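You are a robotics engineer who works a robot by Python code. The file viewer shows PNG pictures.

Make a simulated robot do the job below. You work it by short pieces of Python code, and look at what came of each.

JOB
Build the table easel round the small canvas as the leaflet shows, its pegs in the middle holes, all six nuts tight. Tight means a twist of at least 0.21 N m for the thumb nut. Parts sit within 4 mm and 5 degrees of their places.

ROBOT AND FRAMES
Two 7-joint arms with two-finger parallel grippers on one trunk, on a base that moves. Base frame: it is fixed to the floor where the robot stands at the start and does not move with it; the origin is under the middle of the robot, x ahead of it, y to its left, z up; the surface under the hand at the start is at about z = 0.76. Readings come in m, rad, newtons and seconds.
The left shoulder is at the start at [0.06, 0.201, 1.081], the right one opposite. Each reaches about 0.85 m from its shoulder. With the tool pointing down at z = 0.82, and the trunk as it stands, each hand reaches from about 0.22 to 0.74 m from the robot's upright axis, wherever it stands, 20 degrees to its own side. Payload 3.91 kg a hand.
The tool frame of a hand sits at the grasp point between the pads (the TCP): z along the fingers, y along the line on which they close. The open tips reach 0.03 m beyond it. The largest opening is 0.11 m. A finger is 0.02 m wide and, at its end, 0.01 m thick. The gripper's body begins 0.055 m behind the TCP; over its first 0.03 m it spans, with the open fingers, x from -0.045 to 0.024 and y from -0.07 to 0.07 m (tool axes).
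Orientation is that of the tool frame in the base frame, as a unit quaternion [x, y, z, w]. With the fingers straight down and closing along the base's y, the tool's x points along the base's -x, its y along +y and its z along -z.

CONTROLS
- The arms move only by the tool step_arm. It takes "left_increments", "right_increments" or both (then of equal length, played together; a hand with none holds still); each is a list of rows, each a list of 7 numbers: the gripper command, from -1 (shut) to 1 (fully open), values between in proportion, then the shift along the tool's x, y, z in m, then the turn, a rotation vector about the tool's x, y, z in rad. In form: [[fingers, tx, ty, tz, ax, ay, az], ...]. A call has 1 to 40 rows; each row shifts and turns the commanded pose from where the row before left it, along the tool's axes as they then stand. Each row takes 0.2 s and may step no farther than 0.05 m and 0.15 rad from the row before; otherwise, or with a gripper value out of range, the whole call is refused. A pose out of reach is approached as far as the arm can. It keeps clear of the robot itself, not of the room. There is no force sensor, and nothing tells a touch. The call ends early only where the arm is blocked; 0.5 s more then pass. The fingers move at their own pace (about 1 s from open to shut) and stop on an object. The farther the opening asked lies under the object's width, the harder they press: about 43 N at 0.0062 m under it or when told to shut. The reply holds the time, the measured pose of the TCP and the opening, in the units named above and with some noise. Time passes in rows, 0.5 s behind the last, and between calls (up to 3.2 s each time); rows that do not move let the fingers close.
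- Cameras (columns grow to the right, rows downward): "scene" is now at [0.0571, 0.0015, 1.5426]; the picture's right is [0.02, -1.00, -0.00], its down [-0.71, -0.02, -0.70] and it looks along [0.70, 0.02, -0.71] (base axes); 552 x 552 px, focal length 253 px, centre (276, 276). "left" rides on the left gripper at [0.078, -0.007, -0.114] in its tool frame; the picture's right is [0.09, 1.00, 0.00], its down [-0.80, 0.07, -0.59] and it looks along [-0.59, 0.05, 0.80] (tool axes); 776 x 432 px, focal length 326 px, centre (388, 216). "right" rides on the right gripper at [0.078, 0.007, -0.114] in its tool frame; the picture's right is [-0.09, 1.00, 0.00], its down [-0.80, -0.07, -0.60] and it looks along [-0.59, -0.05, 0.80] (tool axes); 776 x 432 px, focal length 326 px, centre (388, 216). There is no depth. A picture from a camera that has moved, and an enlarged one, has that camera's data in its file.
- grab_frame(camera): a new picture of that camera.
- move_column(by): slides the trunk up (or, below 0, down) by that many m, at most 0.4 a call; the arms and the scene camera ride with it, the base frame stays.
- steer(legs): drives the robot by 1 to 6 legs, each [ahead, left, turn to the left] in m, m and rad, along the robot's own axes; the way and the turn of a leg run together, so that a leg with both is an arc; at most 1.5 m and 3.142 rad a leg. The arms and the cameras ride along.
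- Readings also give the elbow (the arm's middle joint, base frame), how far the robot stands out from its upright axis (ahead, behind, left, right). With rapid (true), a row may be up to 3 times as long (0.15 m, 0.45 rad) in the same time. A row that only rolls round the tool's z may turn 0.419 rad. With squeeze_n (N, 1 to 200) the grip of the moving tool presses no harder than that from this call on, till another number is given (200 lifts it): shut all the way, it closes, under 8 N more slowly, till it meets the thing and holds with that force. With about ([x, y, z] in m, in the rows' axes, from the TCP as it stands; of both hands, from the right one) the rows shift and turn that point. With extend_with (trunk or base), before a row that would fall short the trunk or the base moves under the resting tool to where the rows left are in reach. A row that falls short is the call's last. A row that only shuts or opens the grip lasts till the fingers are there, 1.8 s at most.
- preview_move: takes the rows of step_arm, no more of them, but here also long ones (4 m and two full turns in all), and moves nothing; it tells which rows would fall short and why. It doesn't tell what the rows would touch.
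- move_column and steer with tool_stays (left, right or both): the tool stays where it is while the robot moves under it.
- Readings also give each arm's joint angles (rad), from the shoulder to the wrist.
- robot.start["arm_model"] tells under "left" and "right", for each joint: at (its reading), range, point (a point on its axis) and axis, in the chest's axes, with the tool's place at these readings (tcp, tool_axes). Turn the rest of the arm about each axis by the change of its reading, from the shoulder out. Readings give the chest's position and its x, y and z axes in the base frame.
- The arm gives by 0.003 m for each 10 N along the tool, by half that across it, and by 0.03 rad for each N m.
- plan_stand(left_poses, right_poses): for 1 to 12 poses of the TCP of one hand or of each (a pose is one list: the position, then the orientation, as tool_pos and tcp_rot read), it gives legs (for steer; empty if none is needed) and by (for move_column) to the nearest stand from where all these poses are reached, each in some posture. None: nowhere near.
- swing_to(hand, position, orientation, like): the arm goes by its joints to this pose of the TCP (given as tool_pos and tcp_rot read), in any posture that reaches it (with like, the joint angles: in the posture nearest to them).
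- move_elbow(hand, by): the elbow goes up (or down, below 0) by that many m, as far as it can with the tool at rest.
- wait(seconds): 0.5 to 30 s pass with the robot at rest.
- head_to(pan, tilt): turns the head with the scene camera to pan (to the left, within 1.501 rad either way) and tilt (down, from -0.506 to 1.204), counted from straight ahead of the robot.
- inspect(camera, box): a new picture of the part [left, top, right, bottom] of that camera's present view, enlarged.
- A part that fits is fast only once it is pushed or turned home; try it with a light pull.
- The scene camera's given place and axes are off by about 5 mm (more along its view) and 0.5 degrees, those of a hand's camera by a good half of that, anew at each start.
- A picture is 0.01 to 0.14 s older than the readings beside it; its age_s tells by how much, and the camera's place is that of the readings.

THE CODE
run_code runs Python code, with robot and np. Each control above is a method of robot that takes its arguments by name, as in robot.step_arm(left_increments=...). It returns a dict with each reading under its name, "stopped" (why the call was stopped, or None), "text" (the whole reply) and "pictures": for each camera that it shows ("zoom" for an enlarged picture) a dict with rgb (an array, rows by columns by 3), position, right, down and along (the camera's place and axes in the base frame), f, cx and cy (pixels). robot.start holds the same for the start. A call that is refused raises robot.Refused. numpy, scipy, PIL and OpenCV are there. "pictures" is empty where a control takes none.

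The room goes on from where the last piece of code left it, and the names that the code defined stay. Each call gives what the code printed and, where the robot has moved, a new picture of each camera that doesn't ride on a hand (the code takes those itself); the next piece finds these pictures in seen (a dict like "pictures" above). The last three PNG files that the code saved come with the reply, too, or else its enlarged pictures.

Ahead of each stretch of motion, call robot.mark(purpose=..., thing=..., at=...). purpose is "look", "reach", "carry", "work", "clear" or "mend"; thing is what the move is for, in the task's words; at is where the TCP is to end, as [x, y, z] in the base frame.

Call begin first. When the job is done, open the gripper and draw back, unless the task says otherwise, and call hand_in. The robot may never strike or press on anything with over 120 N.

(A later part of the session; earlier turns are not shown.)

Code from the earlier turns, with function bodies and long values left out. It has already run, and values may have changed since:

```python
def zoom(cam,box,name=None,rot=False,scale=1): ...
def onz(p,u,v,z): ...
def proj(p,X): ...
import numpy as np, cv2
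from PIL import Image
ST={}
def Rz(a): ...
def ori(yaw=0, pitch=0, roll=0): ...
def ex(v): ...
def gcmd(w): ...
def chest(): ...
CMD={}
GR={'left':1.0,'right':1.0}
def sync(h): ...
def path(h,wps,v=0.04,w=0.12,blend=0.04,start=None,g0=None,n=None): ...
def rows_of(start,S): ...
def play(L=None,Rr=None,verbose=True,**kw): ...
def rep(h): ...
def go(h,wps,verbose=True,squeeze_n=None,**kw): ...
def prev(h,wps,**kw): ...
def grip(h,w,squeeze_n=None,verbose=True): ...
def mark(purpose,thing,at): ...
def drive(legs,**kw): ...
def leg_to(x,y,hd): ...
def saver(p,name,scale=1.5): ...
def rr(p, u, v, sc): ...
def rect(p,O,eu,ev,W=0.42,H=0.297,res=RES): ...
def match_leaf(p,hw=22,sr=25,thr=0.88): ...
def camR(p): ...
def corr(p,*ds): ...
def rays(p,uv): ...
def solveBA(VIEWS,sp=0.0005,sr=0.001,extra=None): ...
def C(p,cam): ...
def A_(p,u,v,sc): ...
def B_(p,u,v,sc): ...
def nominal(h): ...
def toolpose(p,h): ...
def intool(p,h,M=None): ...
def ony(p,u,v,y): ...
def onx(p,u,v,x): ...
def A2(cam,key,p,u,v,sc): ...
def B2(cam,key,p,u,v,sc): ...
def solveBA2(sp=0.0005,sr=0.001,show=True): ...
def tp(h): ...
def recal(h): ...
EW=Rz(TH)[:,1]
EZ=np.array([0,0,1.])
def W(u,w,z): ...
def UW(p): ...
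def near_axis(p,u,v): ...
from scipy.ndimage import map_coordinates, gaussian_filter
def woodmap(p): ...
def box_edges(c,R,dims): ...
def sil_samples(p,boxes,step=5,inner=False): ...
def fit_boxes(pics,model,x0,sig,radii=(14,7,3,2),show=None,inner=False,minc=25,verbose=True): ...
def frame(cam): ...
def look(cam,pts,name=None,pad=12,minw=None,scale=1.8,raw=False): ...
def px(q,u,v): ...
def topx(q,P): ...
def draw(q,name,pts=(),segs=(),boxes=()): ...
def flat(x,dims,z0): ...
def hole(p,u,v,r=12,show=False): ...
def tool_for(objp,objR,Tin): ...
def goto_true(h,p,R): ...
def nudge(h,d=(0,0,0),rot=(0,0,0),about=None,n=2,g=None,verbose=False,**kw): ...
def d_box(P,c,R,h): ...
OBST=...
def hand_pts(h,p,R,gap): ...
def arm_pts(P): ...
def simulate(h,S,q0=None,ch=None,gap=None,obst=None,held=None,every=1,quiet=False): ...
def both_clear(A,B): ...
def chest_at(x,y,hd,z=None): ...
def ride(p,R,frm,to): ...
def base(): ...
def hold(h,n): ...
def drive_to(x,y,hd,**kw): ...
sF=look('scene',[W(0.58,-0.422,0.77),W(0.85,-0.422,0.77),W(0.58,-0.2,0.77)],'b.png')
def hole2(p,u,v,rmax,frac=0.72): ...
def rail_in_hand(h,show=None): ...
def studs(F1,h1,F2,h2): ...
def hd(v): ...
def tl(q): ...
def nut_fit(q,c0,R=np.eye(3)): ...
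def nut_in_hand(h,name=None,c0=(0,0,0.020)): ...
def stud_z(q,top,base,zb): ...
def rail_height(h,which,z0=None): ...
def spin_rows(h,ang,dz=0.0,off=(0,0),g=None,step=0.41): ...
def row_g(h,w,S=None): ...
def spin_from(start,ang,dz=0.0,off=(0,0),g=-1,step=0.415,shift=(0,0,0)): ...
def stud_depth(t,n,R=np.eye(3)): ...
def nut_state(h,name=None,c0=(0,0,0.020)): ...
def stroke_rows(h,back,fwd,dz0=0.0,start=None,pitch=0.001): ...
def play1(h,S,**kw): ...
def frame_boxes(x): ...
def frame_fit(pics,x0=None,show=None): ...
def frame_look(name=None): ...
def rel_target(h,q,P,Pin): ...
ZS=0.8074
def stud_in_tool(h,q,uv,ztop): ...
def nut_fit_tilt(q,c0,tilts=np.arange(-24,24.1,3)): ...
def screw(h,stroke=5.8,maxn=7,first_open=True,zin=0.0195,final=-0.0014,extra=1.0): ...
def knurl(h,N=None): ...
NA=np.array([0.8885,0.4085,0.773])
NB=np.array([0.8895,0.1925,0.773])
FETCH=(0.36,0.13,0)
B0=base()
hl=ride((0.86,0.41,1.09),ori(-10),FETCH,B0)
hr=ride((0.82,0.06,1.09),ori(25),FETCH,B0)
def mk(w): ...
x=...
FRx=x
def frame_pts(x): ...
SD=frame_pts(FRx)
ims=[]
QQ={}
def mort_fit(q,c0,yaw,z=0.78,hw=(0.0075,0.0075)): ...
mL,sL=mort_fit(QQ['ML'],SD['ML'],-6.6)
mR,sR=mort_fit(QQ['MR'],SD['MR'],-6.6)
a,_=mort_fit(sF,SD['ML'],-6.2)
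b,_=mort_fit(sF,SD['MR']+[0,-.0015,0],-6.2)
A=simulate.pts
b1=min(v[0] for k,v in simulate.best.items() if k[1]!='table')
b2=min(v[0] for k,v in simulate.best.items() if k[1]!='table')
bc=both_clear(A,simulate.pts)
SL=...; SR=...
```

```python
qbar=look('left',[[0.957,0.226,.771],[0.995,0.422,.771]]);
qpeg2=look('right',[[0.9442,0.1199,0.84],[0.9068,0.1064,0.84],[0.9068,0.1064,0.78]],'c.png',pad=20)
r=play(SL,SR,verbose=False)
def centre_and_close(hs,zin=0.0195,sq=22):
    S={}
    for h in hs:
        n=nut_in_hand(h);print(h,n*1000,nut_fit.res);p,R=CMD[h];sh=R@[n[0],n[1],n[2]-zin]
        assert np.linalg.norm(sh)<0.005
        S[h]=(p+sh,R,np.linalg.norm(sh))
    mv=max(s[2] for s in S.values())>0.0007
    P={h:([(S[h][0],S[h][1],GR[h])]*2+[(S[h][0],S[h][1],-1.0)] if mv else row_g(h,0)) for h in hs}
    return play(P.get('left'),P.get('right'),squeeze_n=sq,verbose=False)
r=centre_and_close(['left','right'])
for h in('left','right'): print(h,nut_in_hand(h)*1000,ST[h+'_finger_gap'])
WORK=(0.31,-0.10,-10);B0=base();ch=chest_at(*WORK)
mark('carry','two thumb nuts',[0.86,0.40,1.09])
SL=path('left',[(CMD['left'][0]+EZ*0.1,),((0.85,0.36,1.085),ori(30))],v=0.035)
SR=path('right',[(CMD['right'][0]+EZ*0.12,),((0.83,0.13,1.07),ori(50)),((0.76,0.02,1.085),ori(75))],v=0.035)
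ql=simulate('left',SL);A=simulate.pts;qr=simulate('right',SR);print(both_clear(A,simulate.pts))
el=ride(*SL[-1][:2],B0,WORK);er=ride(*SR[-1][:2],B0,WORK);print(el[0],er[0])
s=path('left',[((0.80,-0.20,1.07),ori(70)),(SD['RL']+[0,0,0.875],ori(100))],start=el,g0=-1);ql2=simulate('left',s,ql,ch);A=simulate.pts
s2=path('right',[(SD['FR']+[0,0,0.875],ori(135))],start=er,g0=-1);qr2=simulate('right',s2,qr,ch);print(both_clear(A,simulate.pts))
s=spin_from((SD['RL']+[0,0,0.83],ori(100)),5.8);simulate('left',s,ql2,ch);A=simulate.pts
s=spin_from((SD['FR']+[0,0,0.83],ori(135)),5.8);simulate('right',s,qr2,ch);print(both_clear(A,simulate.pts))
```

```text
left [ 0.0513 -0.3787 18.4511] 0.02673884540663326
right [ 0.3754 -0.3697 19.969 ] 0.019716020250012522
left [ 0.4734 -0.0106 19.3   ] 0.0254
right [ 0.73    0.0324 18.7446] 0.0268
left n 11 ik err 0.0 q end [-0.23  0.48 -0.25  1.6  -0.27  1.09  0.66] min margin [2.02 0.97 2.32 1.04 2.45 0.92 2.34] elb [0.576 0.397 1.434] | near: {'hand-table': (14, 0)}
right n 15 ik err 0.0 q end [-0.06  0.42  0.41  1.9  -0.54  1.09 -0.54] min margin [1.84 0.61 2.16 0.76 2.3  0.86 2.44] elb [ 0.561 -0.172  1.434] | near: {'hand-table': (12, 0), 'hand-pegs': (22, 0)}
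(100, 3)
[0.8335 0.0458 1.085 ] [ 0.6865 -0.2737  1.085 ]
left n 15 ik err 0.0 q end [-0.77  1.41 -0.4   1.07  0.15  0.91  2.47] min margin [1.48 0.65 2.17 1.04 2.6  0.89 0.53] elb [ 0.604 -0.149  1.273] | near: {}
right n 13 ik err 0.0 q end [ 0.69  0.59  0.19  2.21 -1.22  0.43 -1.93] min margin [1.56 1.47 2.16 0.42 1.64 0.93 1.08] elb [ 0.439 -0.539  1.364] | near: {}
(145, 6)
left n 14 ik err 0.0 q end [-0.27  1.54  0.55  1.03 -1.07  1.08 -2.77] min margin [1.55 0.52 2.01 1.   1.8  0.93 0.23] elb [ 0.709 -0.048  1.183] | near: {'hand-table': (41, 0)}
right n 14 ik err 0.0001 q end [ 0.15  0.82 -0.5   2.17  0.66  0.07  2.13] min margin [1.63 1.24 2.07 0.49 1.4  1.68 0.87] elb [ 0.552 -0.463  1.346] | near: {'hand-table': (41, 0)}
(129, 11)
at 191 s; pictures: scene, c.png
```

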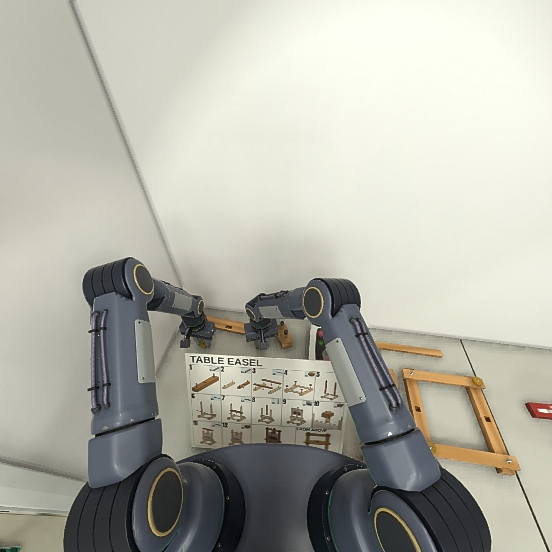

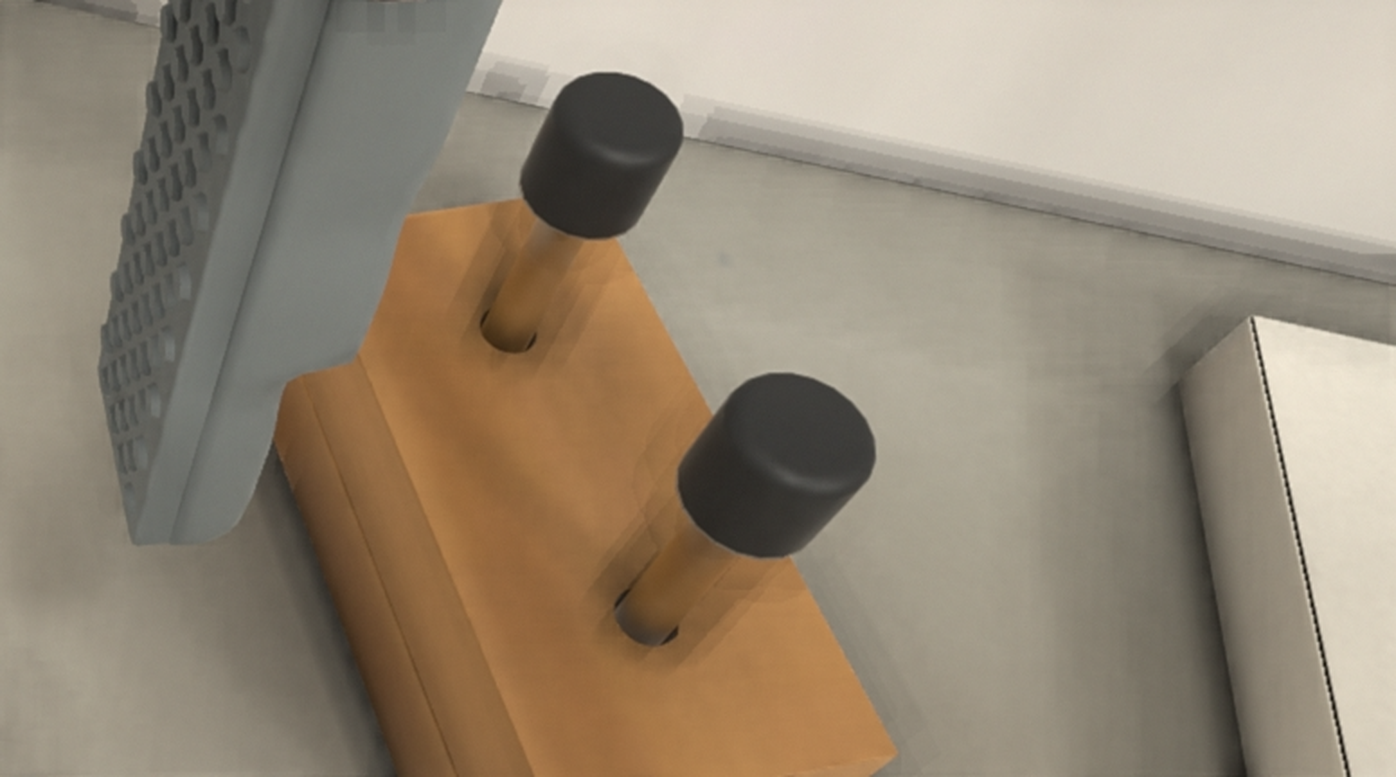

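```python
for WORK in[(0.28,-0.10,-14),(0.28,-0.09,-18),(0.29,-0.08,-20)]:
    print(WORK);ch=chest_at(*WORK)
    el=ride(*SL[-1][:2],B0,WORK);er=ride(*SR[-1][:2],B0,WORK);print(el[0],er[0])
    s=path('left',[((0.80,-0.20,1.07),ori(70)),(SD['RL']+[0,0,0.875],ori(100))],start=el,g0=-1);ql2=simulate('left',s,ql,ch);A=simulate.pts
    s2=path('right',[(SD['FR']+[0,0,0.875],ori(135))],start=er,g0=-1);qr2=simulate('right',s2,qr,ch);print(both_clear(A,simulate.pts))
    s=spin_from((SD['RL']+[0,0,0.83],ori(100)),5.8);simulate('left',s,ql2,ch);A=simulate.pts
    s=spin_from((SD['FR']+[0,0,0.83],ori(135)),5.8);simulate('right',s,qr2,ch);print(both_clear(A,simulate.pts))
```

```text
(0.28, -0.1, -14)
[0.8124 0.0089 1.085 ] [ 0.6434 -0.2995  1.085 ]
left n 16 ik err 0.0 q end [-0.67  1.4  -0.42  1.03  0.15  0.93  2.44] min margin [1.58 0.66 2.14 1.   2.61 0.87 0.56] elb [ 0.596 -0.151  1.267] | near: {}
right n 13 ik err 0.0 q end [ 0.6   0.68  0.28  2.09 -1.15  0.55 -1.95] min margin [1.65 1.38 2.16 0.53 1.71 0.93 1.05] elb [ 0.408 -0.549  1.346] | near: {}
(170, 6)
left n 14 ik err 0.0 q end [-0.2   1.52  0.52  0.99 -1.03  1.08 -2.83] min margin [1.65 0.54 2.04 0.95 1.83 0.92 0.17] elb [ 0.693 -0.053  1.181] | near: {'hand-table': (41, 0)}
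right n 14 ik err 0.0 q end [-0.15  0.97 -0.71  2.05  0.99  0.28  1.97] min margin [1.75 1.09 1.86 0.61 1.62 1.6  1.03] elb [ 0.549 -0.4    1.335] | near: {'hand-table': (41, 0)}
(129, 11)
(0.28, -0.09, -18)
[ 0.8187 -0.0185  1.085 ] [ 0.6286 -0.3144  1.085 ]
left n 17 ik err 0.0 q end [-0.64  1.37 -0.44  1.07  0.16  0.91  2.45] min margin [1.61 0.69 2.12 1.04 2.61 0.88 0.55] elb [ 0.601 -0.152  1.272] | near: {}
right n 14 ik err 0.0 q end [ 0.57  0.73  0.32  2.03 -1.13  0.6  -1.99] min margin [1.69 1.33 2.16 0.59 1.73 0.92 1.01] elb [ 0.392 -0.548  1.337] | near: {}
(174, 16)
left n 14 ik err 0.0 q end [-0.14  1.48  0.53  1.03 -1.05  1.07 -2.79] min margin [1.69 0.58 2.04 1.   1.81 0.94 0.21] elb [ 0.705 -0.051  1.185] | near: {'hand-table': (41, 0)}
right n 14 ik err 0.0 q end [-0.23  1.02 -0.74  1.99  0.94  0.34  2.04] min margin [1.78 1.04 1.83 0.67 1.66 1.54 0.96] elb [ 0.541 -0.383  1.33 ] | near: {'hand-table': (41, 0)}
(129, 11)
(0.29, -0.08, -20)
[ 0.8309 -0.0273  1.085 ] [ 0.6306 -0.3164  1.085 ]
left n 17 ik err 0.0 q end [-0.64  1.35 -0.45  1.12  0.17  0.88  2.47] min margin [1.61 0.71 2.12 1.08 2.6  0.9  0.53] elb [ 0.607 -0.151  1.278] | near: {}
right n 14 ik err 0.0 q end [ 0.57  0.74  0.33  2.01 -1.13  0.62 -2.03] min margin [1.68 1.32 2.16 0.6  1.73 0.92 0.97] elb [ 0.387 -0.543  1.335] | near: {}
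(174, 16)
left n 14 ik err 0.0 q end [-0.12  1.47  0.53  1.08 -1.07  1.06 -2.74] min margin [1.68 0.59 2.03 1.04 1.79 0.95 0.26] elb [ 0.719 -0.048  1.187] | near: {'hand-table': (41, 0)}
right n 14 ik err 0.0 q end [-0.24  1.03 -0.74  1.97  0.93  0.34  2.03] min margin [1.77 1.03 1.82 0.68 1.67 1.52 0.98] elb [ 0.541 -0.381  1.329] | near: {'hand-table': (41, 0)}
(129, 11)
at 191 s; pictures: none, as the robot has not moved
```

```python
WORK=(0.28,-0.09,-18)
r=play(SL,SR,verbose=False)
r=drive_to(*WORK)
mark('carry','two thumb nuts',SD['RL']+[0,0,0.872])
SL=path('left',[((0.80,-0.20,1.05),ori(70)),(SD['RL']+[0,0,0.872],ori(108))],v=0.035,w=0.14)
SR=path('right',[(SD['FR']+[0,0,0.872],ori(140))],v=0.035,w=0.14)
simulate('left',SL);A=simulate.pts;b1=min(v[0] for k,v in simulate.best.items() if k[1]!='table');simulate('right',SR);bc=both_clear(A,simulate.pts);print(bc)
if b1>0.012 and bc[0]>20:
    r=play(SL,SR)
    qa=look('left',[SD['RL']+[0,0,ZS],SD['RL']+[0,0,ZS+.05]],'a.png',pad=35);nl=nut_in_hand('left')
    qb=look('right',[SD['FR']+[0,0,ZS],SD['FR']+[0,0,ZS+.05]],'b.png',pad=35);nr=nut_in_hand('right');print(nl*1000,nr*1000)
```

```text
base [0.2829, -0.09, -0.311] None [0.536, 0.287, 0.326, 0.373]
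left n 16 ik err 0.0 q end [-0.67  1.37 -0.49  1.11  0.23  0.89  2.56] min margin [1.58 0.69 2.08 1.05 2.61 0.92 0.44] elb [ 0.598 -0.161  1.274] | near: {}
right n 13 ik err 0.0 q end [ 0.58  0.72  0.31  2.05 -1.17  0.59 -2.05] min margin [1.67 1.33 2.15 0.56 1.7  0.93 0.95] elb [ 0.398 -0.551  1.337] | near: {}
(168, 6)
left pos [ 0.7852 -0.3114  0.874 ] err mm [-2.3342  0.1641  2.    ] rot err deg [-0.04 -0.25  0.23] gap 0.0254 q [-0.69  1.36 -0.5   1.13  0.24  0.88  2.56] elb [ 0.591 -0.16   1.279] t 200.6
right pos [ 0.5571 -0.4846  0.8722] err mm [-0.4206  0.1832  0.2   ] rot err deg [ 0.15  0.07 -0.13] gap 0.0268 q [ 0.57  0.71  0.3   2.06 -1.15  0.58 -2.06] elb [ 0.398 -0.55   1.338] t 200.6
[ 0.713  -0.0493 18.788 ] [ 0.1946 -0.0131 19.6624]
at 201 s; pictures: scene, a.png, b.png
```

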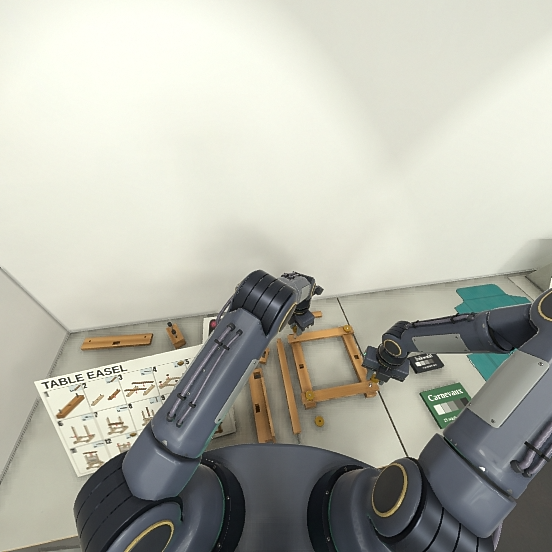

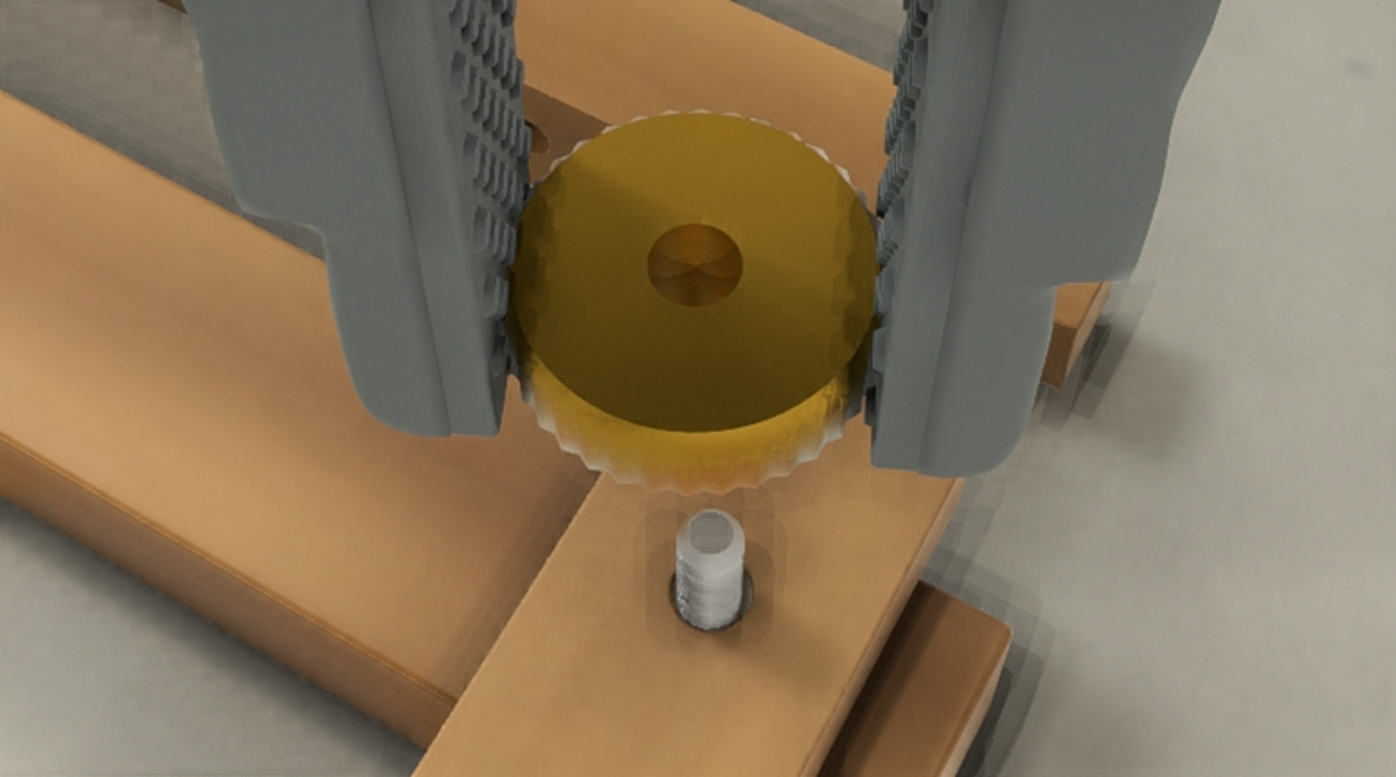

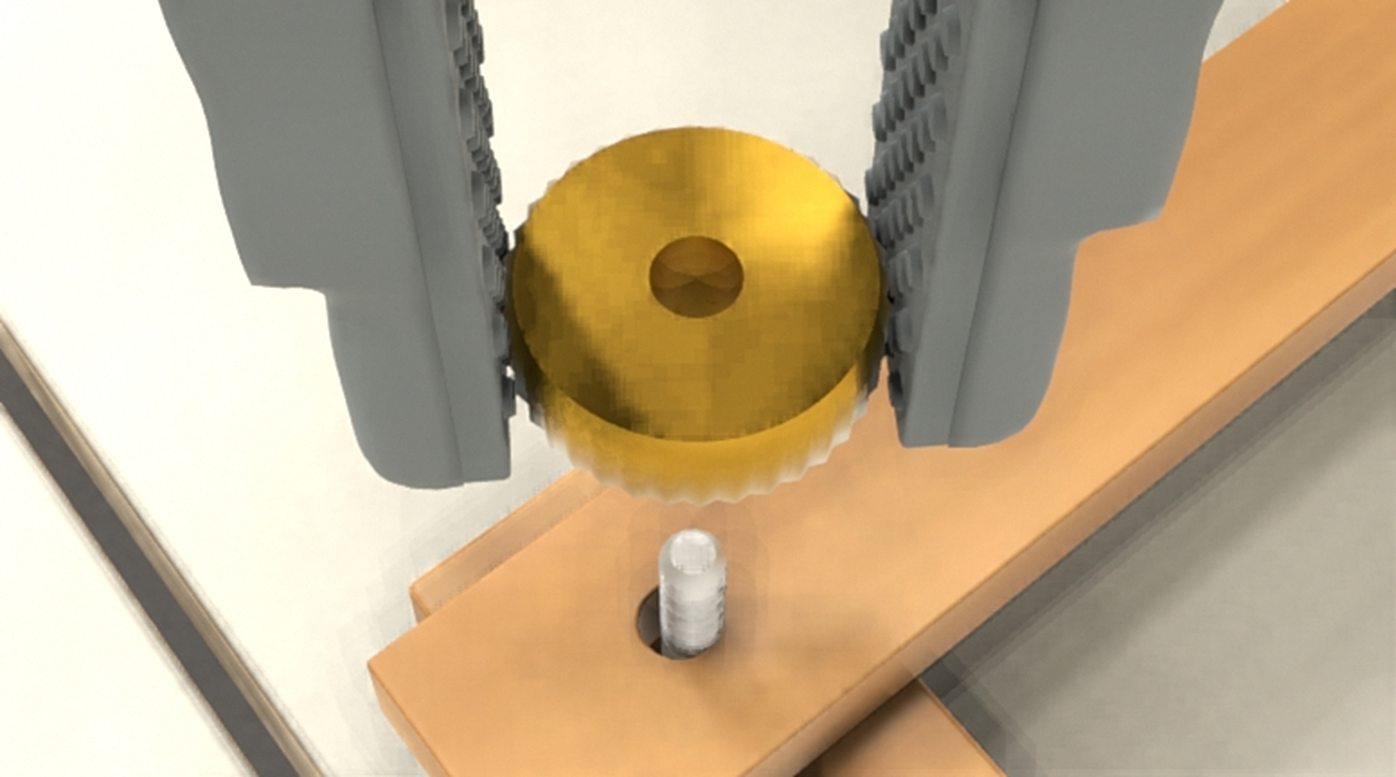

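```python
CEN=(SD['ML']+SD['MR'])/2
def Tf(x,P): return Rz(x[3])@(np.array(P)-CEN)+CEN+x[:3]
def Tinv(x,P): return Rz(-x[3])@(np.array(P)-CEN-x[:3])+CEN
def frame_rel(h,box=(120,0,656,298),show=None,extra=(),x0=(0,0,0,0)):
    z=zoom(h,list(box));q=C(z,h);B=frame_boxes(FRx)+list(extra)
    x=fit_boxes([q],lambda x:[(Tf(x,c),Rz(x[3])@R,d) for c,R,d in B],x0,[.003,.003,.002,.7],inner=True,minc=14,radii=(10,5,3,2),show=show)
    return x
STM={}
for h,q,uv,k in(('left',qa,(711,532),'RL'),('right',qb,(693,552),'FR')):
    x=frame_rel(h);st=onz(*px(q,*uv),ZS+x[2]);STM[h]=Tinv(x,st);a_,A_t=toolpose(q['raw'],h);n=nl if h=='left' else nr
    dv=st-(a_+A_t@n);print(h,x,'stud model',STM[h],SD[k],'dv',dv*1000)
    STM[h+'_go']=CMD[h][0]+dv+EZ*(0.014+0.0025)
r=play(path('left',[(STM['left_go'],)],v=0.014,blend=0),path('right',[(STM['right_go'],)],v=0.014,blend=0),verbose=False)
def nut_offset(h,show=None):
    x=frame_rel(h,show=show);st=Tf(x,STM[h]);n=nut_in_hand(h);a_,A_t=tp(h);dv=st-(a_+A_t@(n+[0,0,0.014]));print(h,x,'stud - nut bottom mm',dv*1000);return dv
dl=nut_offset('left','a.png');dr=nut_offset('right','b.png')
```

```text
fit n [279] med px [0.29]
left [ 0.0018 -0.0002  0.002   0.1116] stud model [ 0.7876 -0.3117  0.8074] [ 0.7875 -0.3116  0.    ] dv [  1.3898   0.8257 -46.3632]
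fit n [336] med px [0.26]
right [-0.     -0.0008 -0.0004 -0.0328] stud model [ 0.5577 -0.4848  0.8074] [ 0.5575 -0.4848  0.    ] dv [  0.3204  -0.6673 -44.7467]
fit n [273] med px [0.38]
left [ 0.0013 -0.0003  0.0006  0.1247] stud - nut bottom mm [-1.1054 -1.031  -2.444 ]
fit n [303] med px [0.3]
right [ 0.0005 -0.0002 -0.0011 -0.1481] stud - nut bottom mm [-0.8155 -0.8974 -2.679 ]
at 202 s; pictures: scene, a.png, b.png
```

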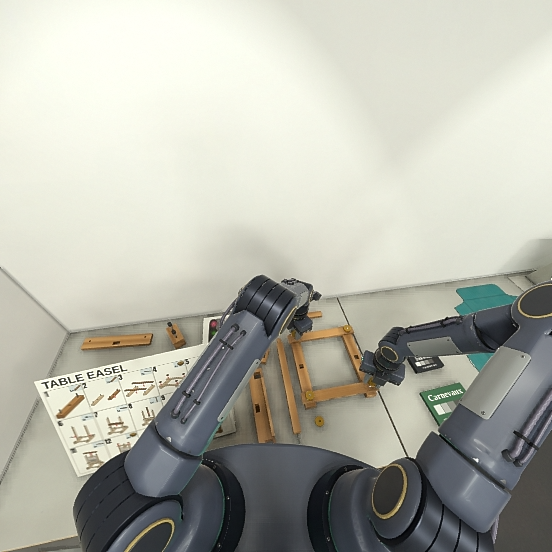

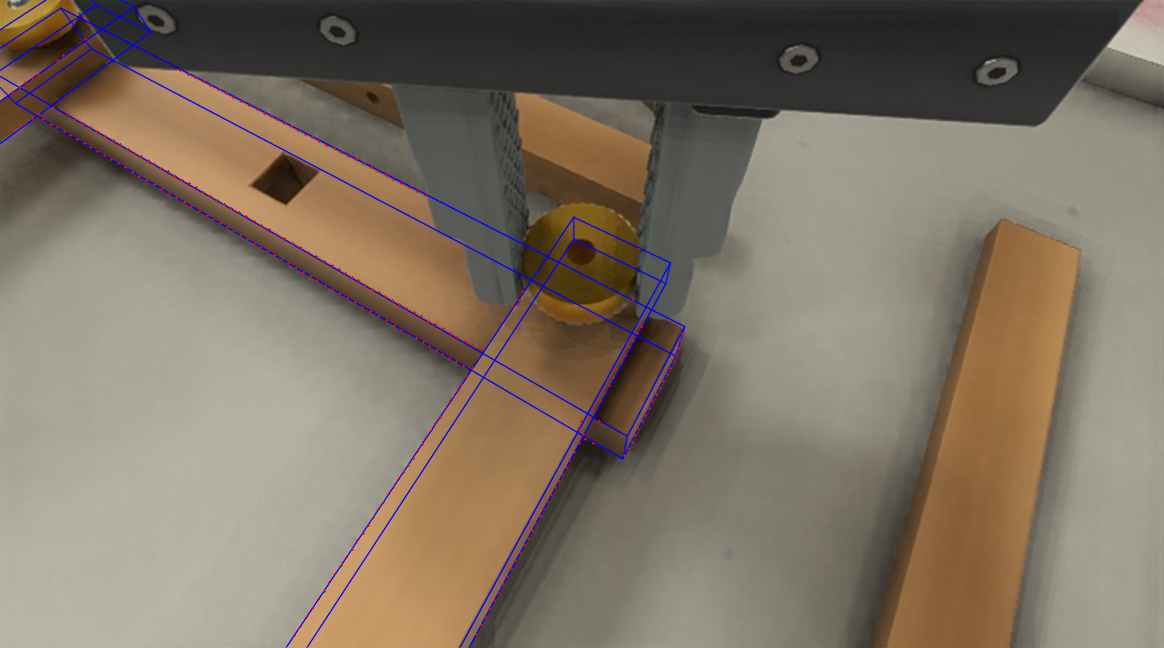

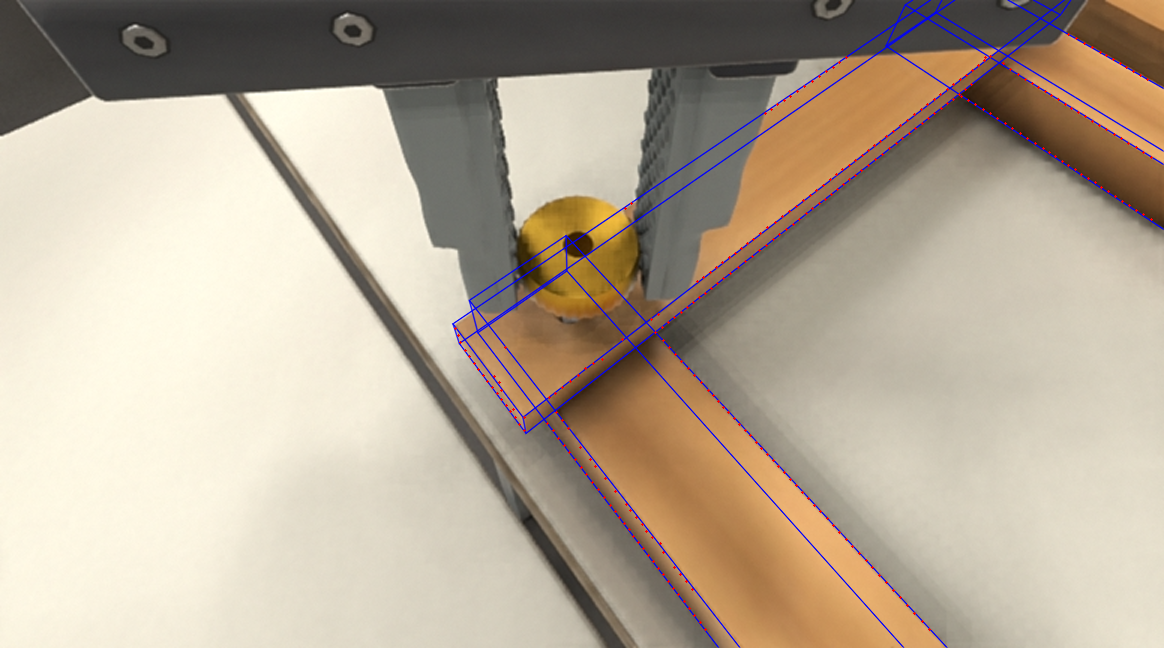

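```python
def lat(d): return np.array([d[0],d[1],0])
def both(dl=None,dr=None,n=1,**kw):
    S={h:path(h,[(CMD[h][0]+np.array(d),)],blend=0,n=n) for h,d in(('left',dl),('right',dr)) if d is not None}
    return play(S.get('left'),S.get('right'),verbose=False,**kw)
r=both(lat(dl),lat(dr))
dl=nut_offset('left');dr=nut_offset('right')
if max(np.linalg.norm(dl[:2]),np.linalg.norm(dr[:2]))<0.0008:
    r=both(lat(dl)*0.7+EZ*(dl[2]-0.003),lat(dr)*0.7+EZ*(dr[2]-0.003),n=2)
    dl=nut_offset('left');dr=nut_offset('right')
```

```text
fit n [271] med px [0.32]
left [ 0.0018 -0.0005  0.0005  0.1686] stud - nut bottom mm [-0.042   0.1285 -2.3491]
fit n [305] med px [0.27]
right [-0.0003 -0.0019 -0.0002 -0.0724] stud - nut bottom mm [-0.475  -0.1254 -2.8216]
fit n [276] med px [0.34]
left [ 0.0024 -0.0003  0.0009  0.182 ] stud - nut bottom mm [-0.0842 -0.0589  3.0419]
fit n [308] med px [0.31]
right [ 0.0003  0.0002 -0.0002 -0.0631] stud - nut bottom mm [0.3221 0.4154 1.9638]
at 204 s; pictures: scene, 436_zoom.png, 438_zoom.png, 439_zoom.png
```

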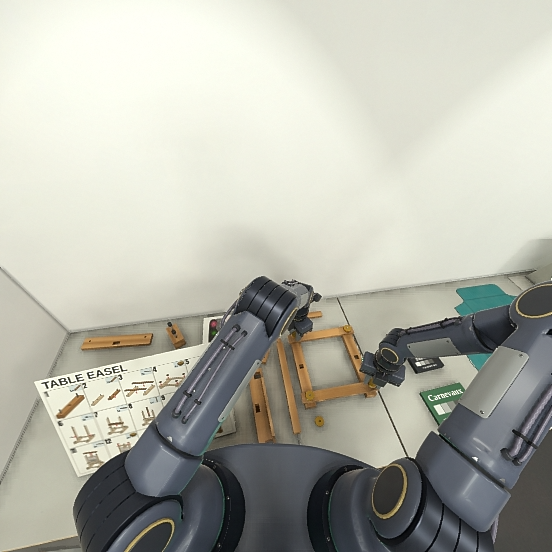

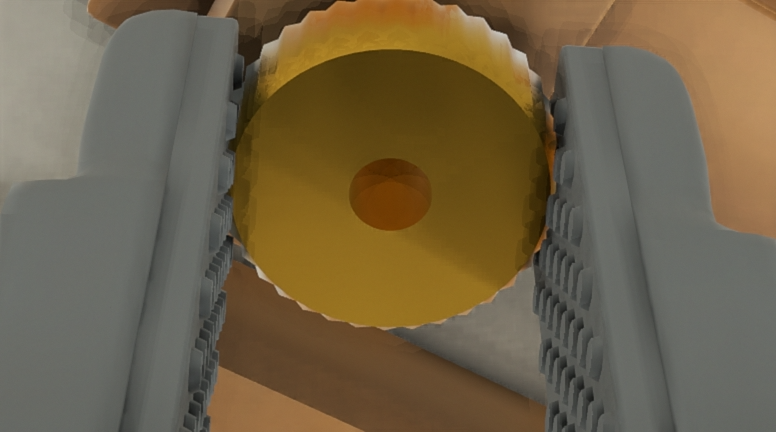

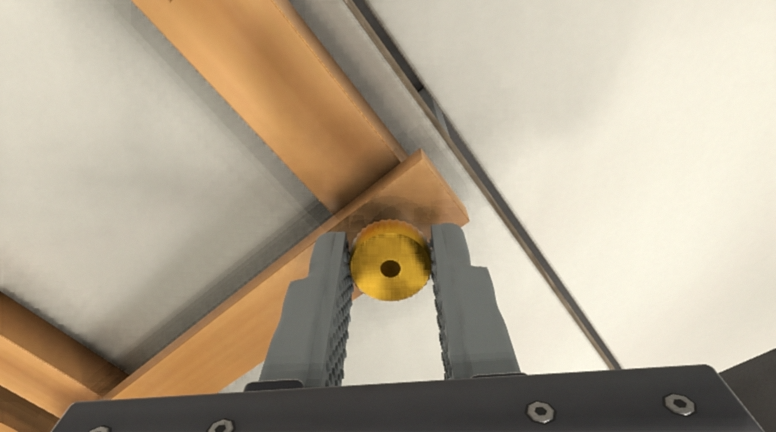

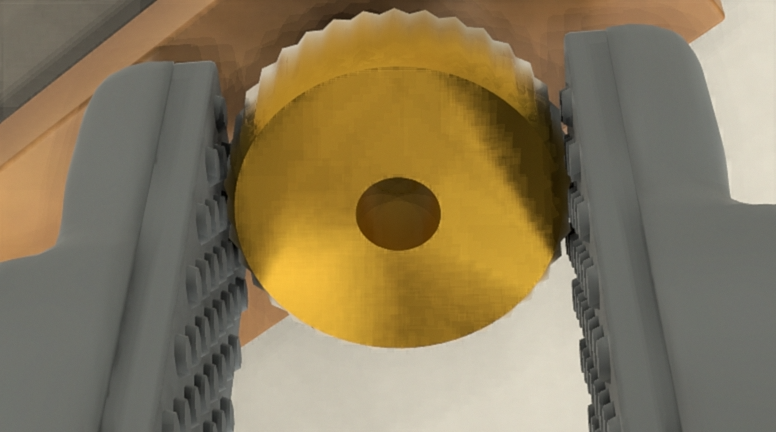

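```python
r=both(lat(dl)*0.5-EZ*0.003,lat(dr)*0.8-EZ*0.003,n=2)
dl=nut_offset('left');dr=nut_offset('right')
if dl[2]>0.005 and dr[2]>0.004:
    r=both(lat(dl)*0.5-EZ*(0.0118-dl[2]),lat(dr)*0.5-EZ*(0.0118-dr[2]),n=2)
    nl,d1=nut_state('left','a.png');nr,d2=nut_state('right','b.png')
```

```text
fit n [288] med px [0.39]
left [ 0.0017 -0.0012  0.0016  0.0976] stud - nut bottom mm [-0.1795  0.1489  5.6855]
fit n [308] med px [0.27]
right [ 0.0006 -0.0016 -0.0012 -0.0682] stud - nut bottom mm [0.4191 0.2117 5.7082]
left nut in hand [ 1.   -0.08 18.32] res 0.05 stud under top mm 2.95 nut top z 0.8137 hand z-cmd mm 4.3 4.0 twist lag deg [-0.3  -0.14] gap 0.0254 q7 2.55
right nut in hand [ 0.2  -0.01 19.62] res 0.013 stud under top mm 3.0 nut top z 0.8107 hand z-cmd mm 1.4 1.1 twist lag deg [0.08 0.13] gap 0.0268 q7 -1.948
at 205 s; pictures: scene, a.png, b.png
```

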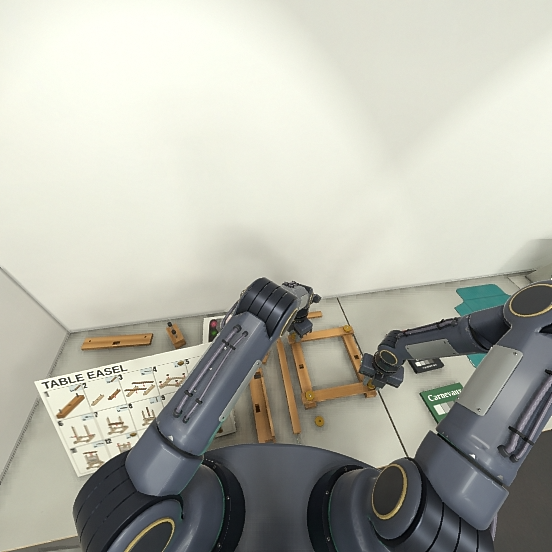

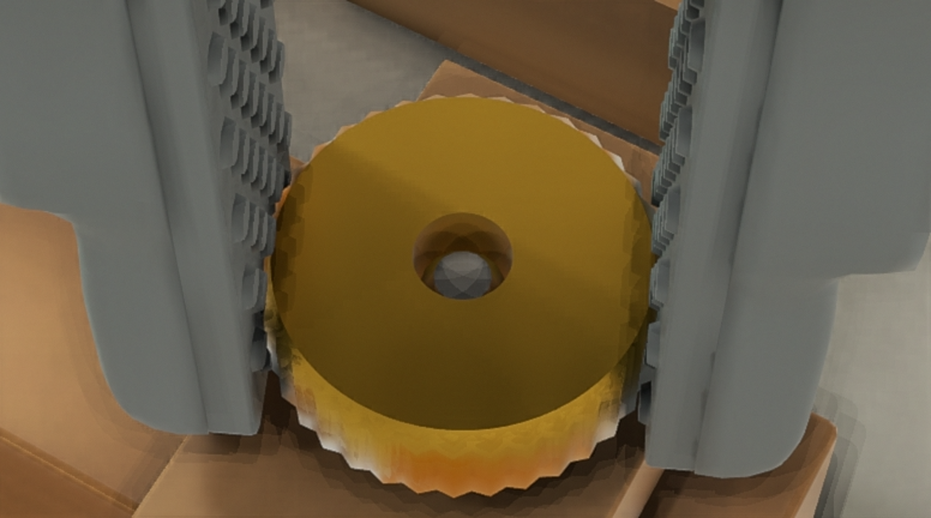

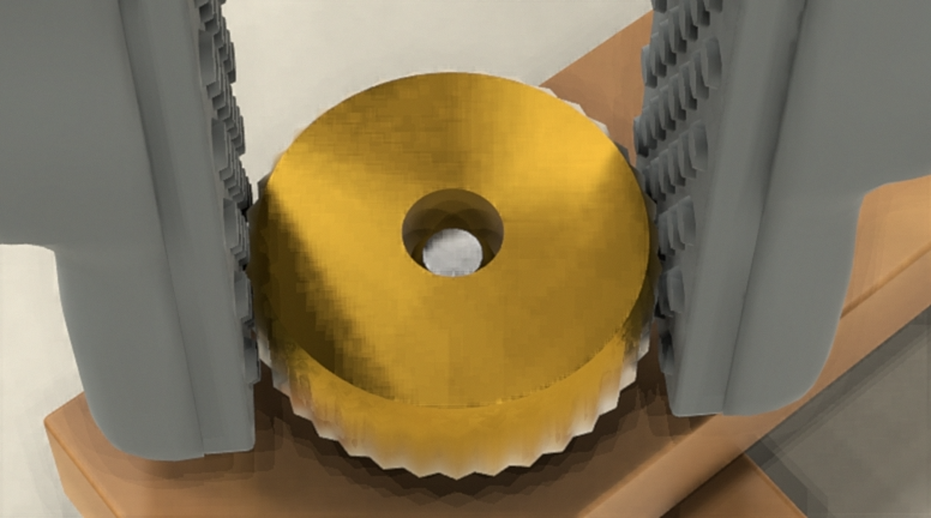

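```python
def turn_both(A,first=False,bias=None,sq=22,slow=None,zin=0.0195,N=None):
    """A: hand->angle. From open fingers (or from the grip, when first)"""
    P={};pre={}
    for h in A:
        n=N[h] if N else nut_state(h)[0];p,R=CMD[h]
        assert np.hypot(n[0],n[1])<0.004 and 0.015<n[2]<0.026,n
        pre[h]=(n,R@[n[0],n[1],n[2]-zin])
    mv=max(np.linalg.norm(v[1]) for v in pre.values())>0.0006
    for h,ang in A.items():
        p,R=CMD[h];n,sh=pre[h]
        if first: S=spin_from((p,R),ang,dz=ang/6283,off=n[:2])
        else:
            S=[(p+sh,R,GR[h])] if mv else []
            S+=row_g(h,0,S)
            if bias: S+=[(S[-1][0]+bias[h],R,-1.0)]
            S+=spin_from(S[-1],ang,dz=ang/6283) if slow is None else spin_from(S[-1],ang-slow,dz=(ang-slow)/6283)
            if slow: S+=spin_from(S[-1],slow,step=0.2)
        P[h]=S
    return play(P.get('left'),P.get('right'),verbose=False,squeeze_n=sq)
def rewind_both(A,dz=0):
    P={}
    for h,ang in A.items():
        S=row_g(h,0.037);P[h]=S+spin_from(S[-1],-ang,g=gcmd(0.037),dz=dz)
    return play(P.get('left'),P.get('right'),verbose=False)
mark('work','two thumb nuts',CMD['left'][0])
A={'left':5.8,'right':5.8}
r=turn_both(A,first=True,N={'left':nl,'right':nr})
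D={h:nut_state(h)[1] for h in A}
if not r['stopped'] and max(D.values())<0.0026:
    for k in range(3):
        r=rewind_both(A,dz=-0.001 if k==0 else 0)
        if r['stopped']: break
        r=turn_both(A)
        if r['stopped']: break
    D={h:nut_state(h,h[0]+'.png')[1] for h in A}
rep('left');rep('right')
q=frame_look('a.png')
```

```text
left nut in hand [ 0.05  0.01 19.97] res 0.017 stud under top mm 1.7 nut top z 0.8097 hand z-cmd mm 3.0 3.2 twist lag deg [-0.12 -0.16] gap 0.0254 q7 -2.62
right nut in hand [ 0.18  0.02 19.58] res 0.035 stud under top mm 1.7 nut top z 0.8092 hand z-cmd mm 0.8 1.6 twist lag deg [0.25 0.09] gap 0.0268 q7 2.04
left nut in hand [ 1.4  -1.25 18.29] res 0.037 stud under top mm 1.8 nut top z 0.8108 hand z-cmd mm 1.3 0.8 twist lag deg [-0.27 -0.23] gap 0.0375 q7 2.557
right nut in hand [ 0.13 -0.8  19.77] res 0.02 stud under top mm 1.75 nut top z 0.8085 hand z-cmd mm -0.6 0.5 twist lag deg [-0.29 -0.27] gap 0.0369 q7 -1.941
left nut in hand [-0.01  0.08 18.81] res 0.036 stud under top mm 1.0 nut top z 0.8095 hand z-cmd mm 0.3 -0.3 twist lag deg [-0.11 -0.07] gap 0.037 q7 2.571
right nut in hand [ 0.14  0.45 19.19] res 0.019 stud under top mm 1.05 nut top z 0.8085 hand z-cmd mm -0.1 0.1 twist lag deg [-0.08 -0.01] gap 0.0371 q7 -1.911
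left nut in hand [-0.72 -1.11 19.64] res 0.041 stud under top mm 0.05 nut top z 0.8086 hand z-cmd mm 0.5 0.3 twist lag deg [0.06 0.18] gap 0.0373 q7 2.562
right nut in hand [-0.24 -0.03 18.86] res 0.019 stud under top mm 0.15 nut top z 0.8087 hand z-cmd mm 0.4 -0.8 twist lag deg [-0.09 -0.12] gap 0.0368 q7 -1.918
left nut in hand [-0.39  0.01 19.97] res 0.016 stud under top mm -0.95 nut top z 0.8073 hand z-cmd mm 0.6 0.2 twist lag deg [0.06 0.25] gap 0.0253 q7 -2.627
right nut in hand [-0.08 -0.01 19.31] res 0.022 stud under top mm -0.9 nut top z 0.8059 hand z-cmd mm -1.6 -1.4 twist lag deg [0.26 0.31] gap 0.0264 q7 2.094
left pos [ 0.7891 -0.3107  0.8269] err mm [-0.5388  1.1519  0.1517] rot err deg [-0.11  0.04 -0.25] gap 0.0253 q [-0.13  1.48  0.54  1.07 -1.08  1.06 -2.63] elb [ 0.713 -0.046  1.186] t 234.5
right pos [ 0.5582 -0.485   0.8254] err mm [ 0.8111  0.8178 -1.4297] rot err deg [ 0.35  0.08 -0.31] gap 0.0264 q [-0.14  0.96 -0.63  2.01  0.75  0.25  2.09] elb [ 0.535 -0.413  1.332] t 234.5
at 234 s; pictures: scene, l.png, r.png, a.png
```

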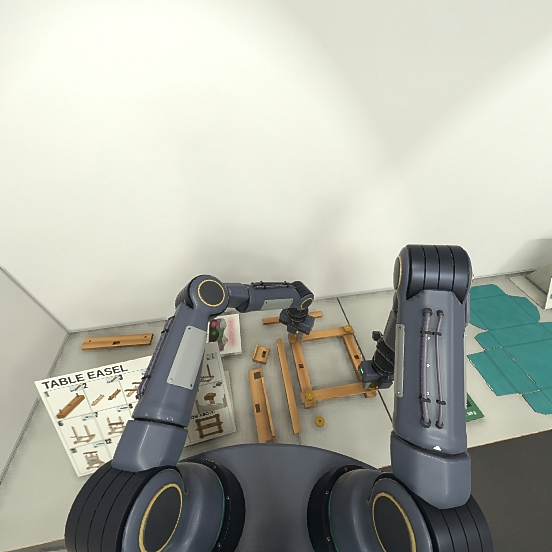

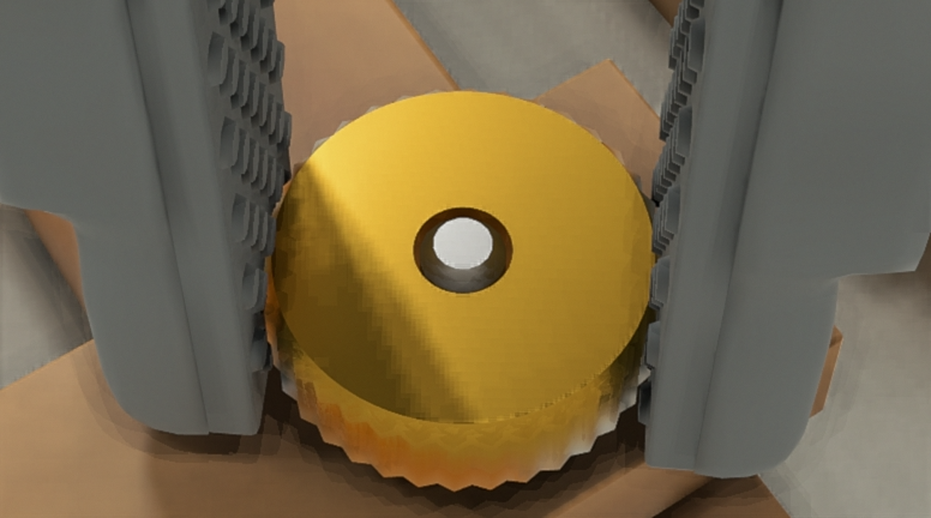

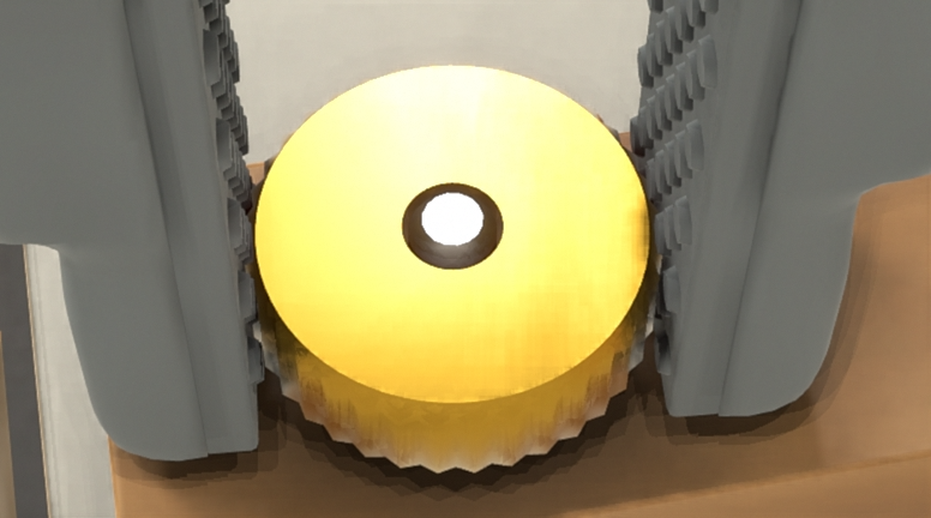

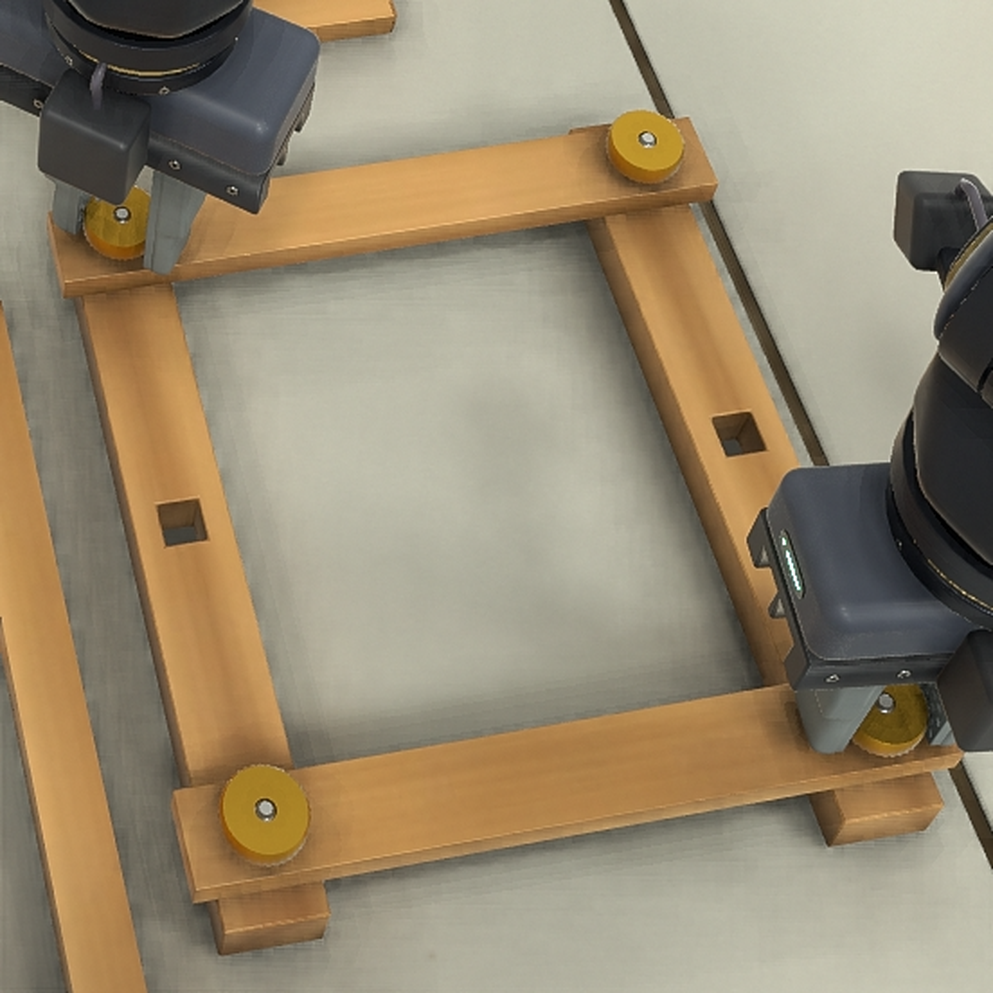

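```python
def mort_pair():
    out=[]
    for k in('ML','MR'):
        q=look('scene',[SD[k]+[0,0,0.78]],minw=60);out.append(mort_fit(q,SD[k],-6.6)[0])
    print('mortises',UW(out[0])[:2],UW(out[1])[:2],'spacing',round(np.linalg.norm(out[0]-out[1])*1000,2));return out
m=mort_pair();x=frame_fit([frame_look()],FRx)
sB=look('scene',[[0.95,0.22,.771],[1.0,0.43,.771]],'a.png',scale=1)
h1,h2=[onz(sB,*hole(sB,*proj(sB,h),10),.771) for h in([0.9958,0.4225,0.771],[0.9579,0.226,0.771])];print('bar',np.linalg.norm(h1-h2))
```

```text
mortises [ 0.7139 -0.2198] [ 0.7125 -0.4199] spacing 200.16
fit n [634] med px [0.3]
right foot [ 0.7129 -0.42  ] -6.85
left foot [ 0.714  -0.2198] -7.03
rear rail [ 0.8182 -0.3217] 83.42
front rail [ 0.6089 -0.3191] 83.41
bar 0.20042637208909617
at 234 s; pictures: a.png
```

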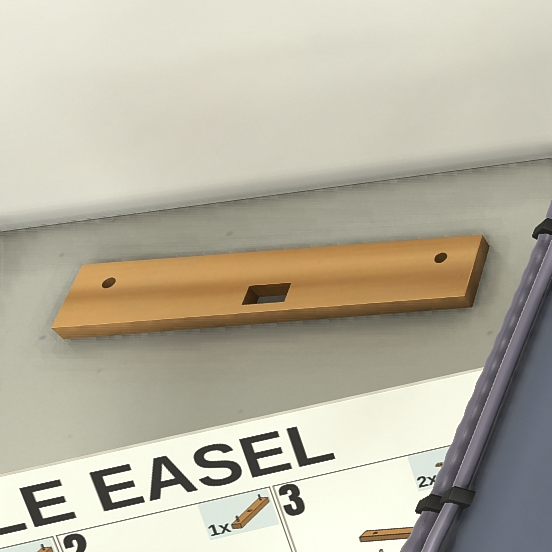

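```python
r=rewind_both({'left':5.8,'right':5.8})
r=turn_both({'left':3.3,'right':3.3},sq=30)
for h in('left','right'): nut_state(h)
m=mort_pair();err=0.2003-np.linalg.norm(m[0]-m[1])
b=np.clip(err,-0.001,0.0012)*EW if abs(err)>0.0005 else 0*EW
P={h:spin_from(CMD[h],0.3,shift=b*s)+[] for h,s in(('left',1),('right',-1))}
for h in P: P[h]+=spin_from(P[h][-1],1.2,step=0.2)
k0={h:knurl(h,36)[3] for h in P}
r=play(P['left'],P['right'],verbose=False)
for h in P: nut_state(h,h[0]+'.png');print('knurl shift',knurl(h,36)[3]-k0[h])
m=mort_pair()
```

```text
left nut in hand [ 0.34 -0.56 17.66] res 0.044 stud under top mm -0.9 nut top z 0.8102 hand z-cmd mm 1.1 -0.7 twist lag deg [-0.07 -0.23] gap 0.0371 q7 2.569
right nut in hand [ 0.16  0.17 19.01] res 0.018 stud under top mm -0.85 nut top z 0.8042 hand z-cmd mm -3.6 -0.5 twist lag deg [-0.46 -0.38] gap 0.0372 q7 -1.916
left nut in hand [ 0.6  -0.05 20.37] res 0.042 stud under top mm -1.3 nut top z 0.8078 hand z-cmd mm 0.1 -0.7 twist lag deg [-0.16 -0.08] gap 0.0254 q7 -0.283
right nut in hand [ 0.42  0.03 19.04] res 0.025 stud under top mm -1.3 nut top z 0.8062 hand z-cmd mm -1.6 -0.3 twist lag deg [ 0.01 -0.15] gap 0.0252 q7 0.672
mortises [ 0.7141 -0.2195] [ 0.7119 -0.42  ] spacing 200.49
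left nut in hand [-0.15  0.01 21.13] res 0.021 stud under top mm -1.45 nut top z 0.8062 hand z-cmd mm -0.7 -0.7 twist lag deg [-0.53 -0.46] gap 0.0253 q7 -1.665
knurl shift -2.347198695618095
right nut in hand [ 1.19 -0.06 19.23] res 0.02 stud under top mm -1.4 nut top z 0.8062 hand z-cmd mm -1.3 -0.4 twist lag deg [-0.5  -0.56] gap 0.0262 q7 1.564
knurl shift 1.3173605095785186
mortises [ 0.7147 -0.2188] [ 0.7117 -0.4193] spacing 200.5
at 244 s; pictures: scene, l.png, r.png
```

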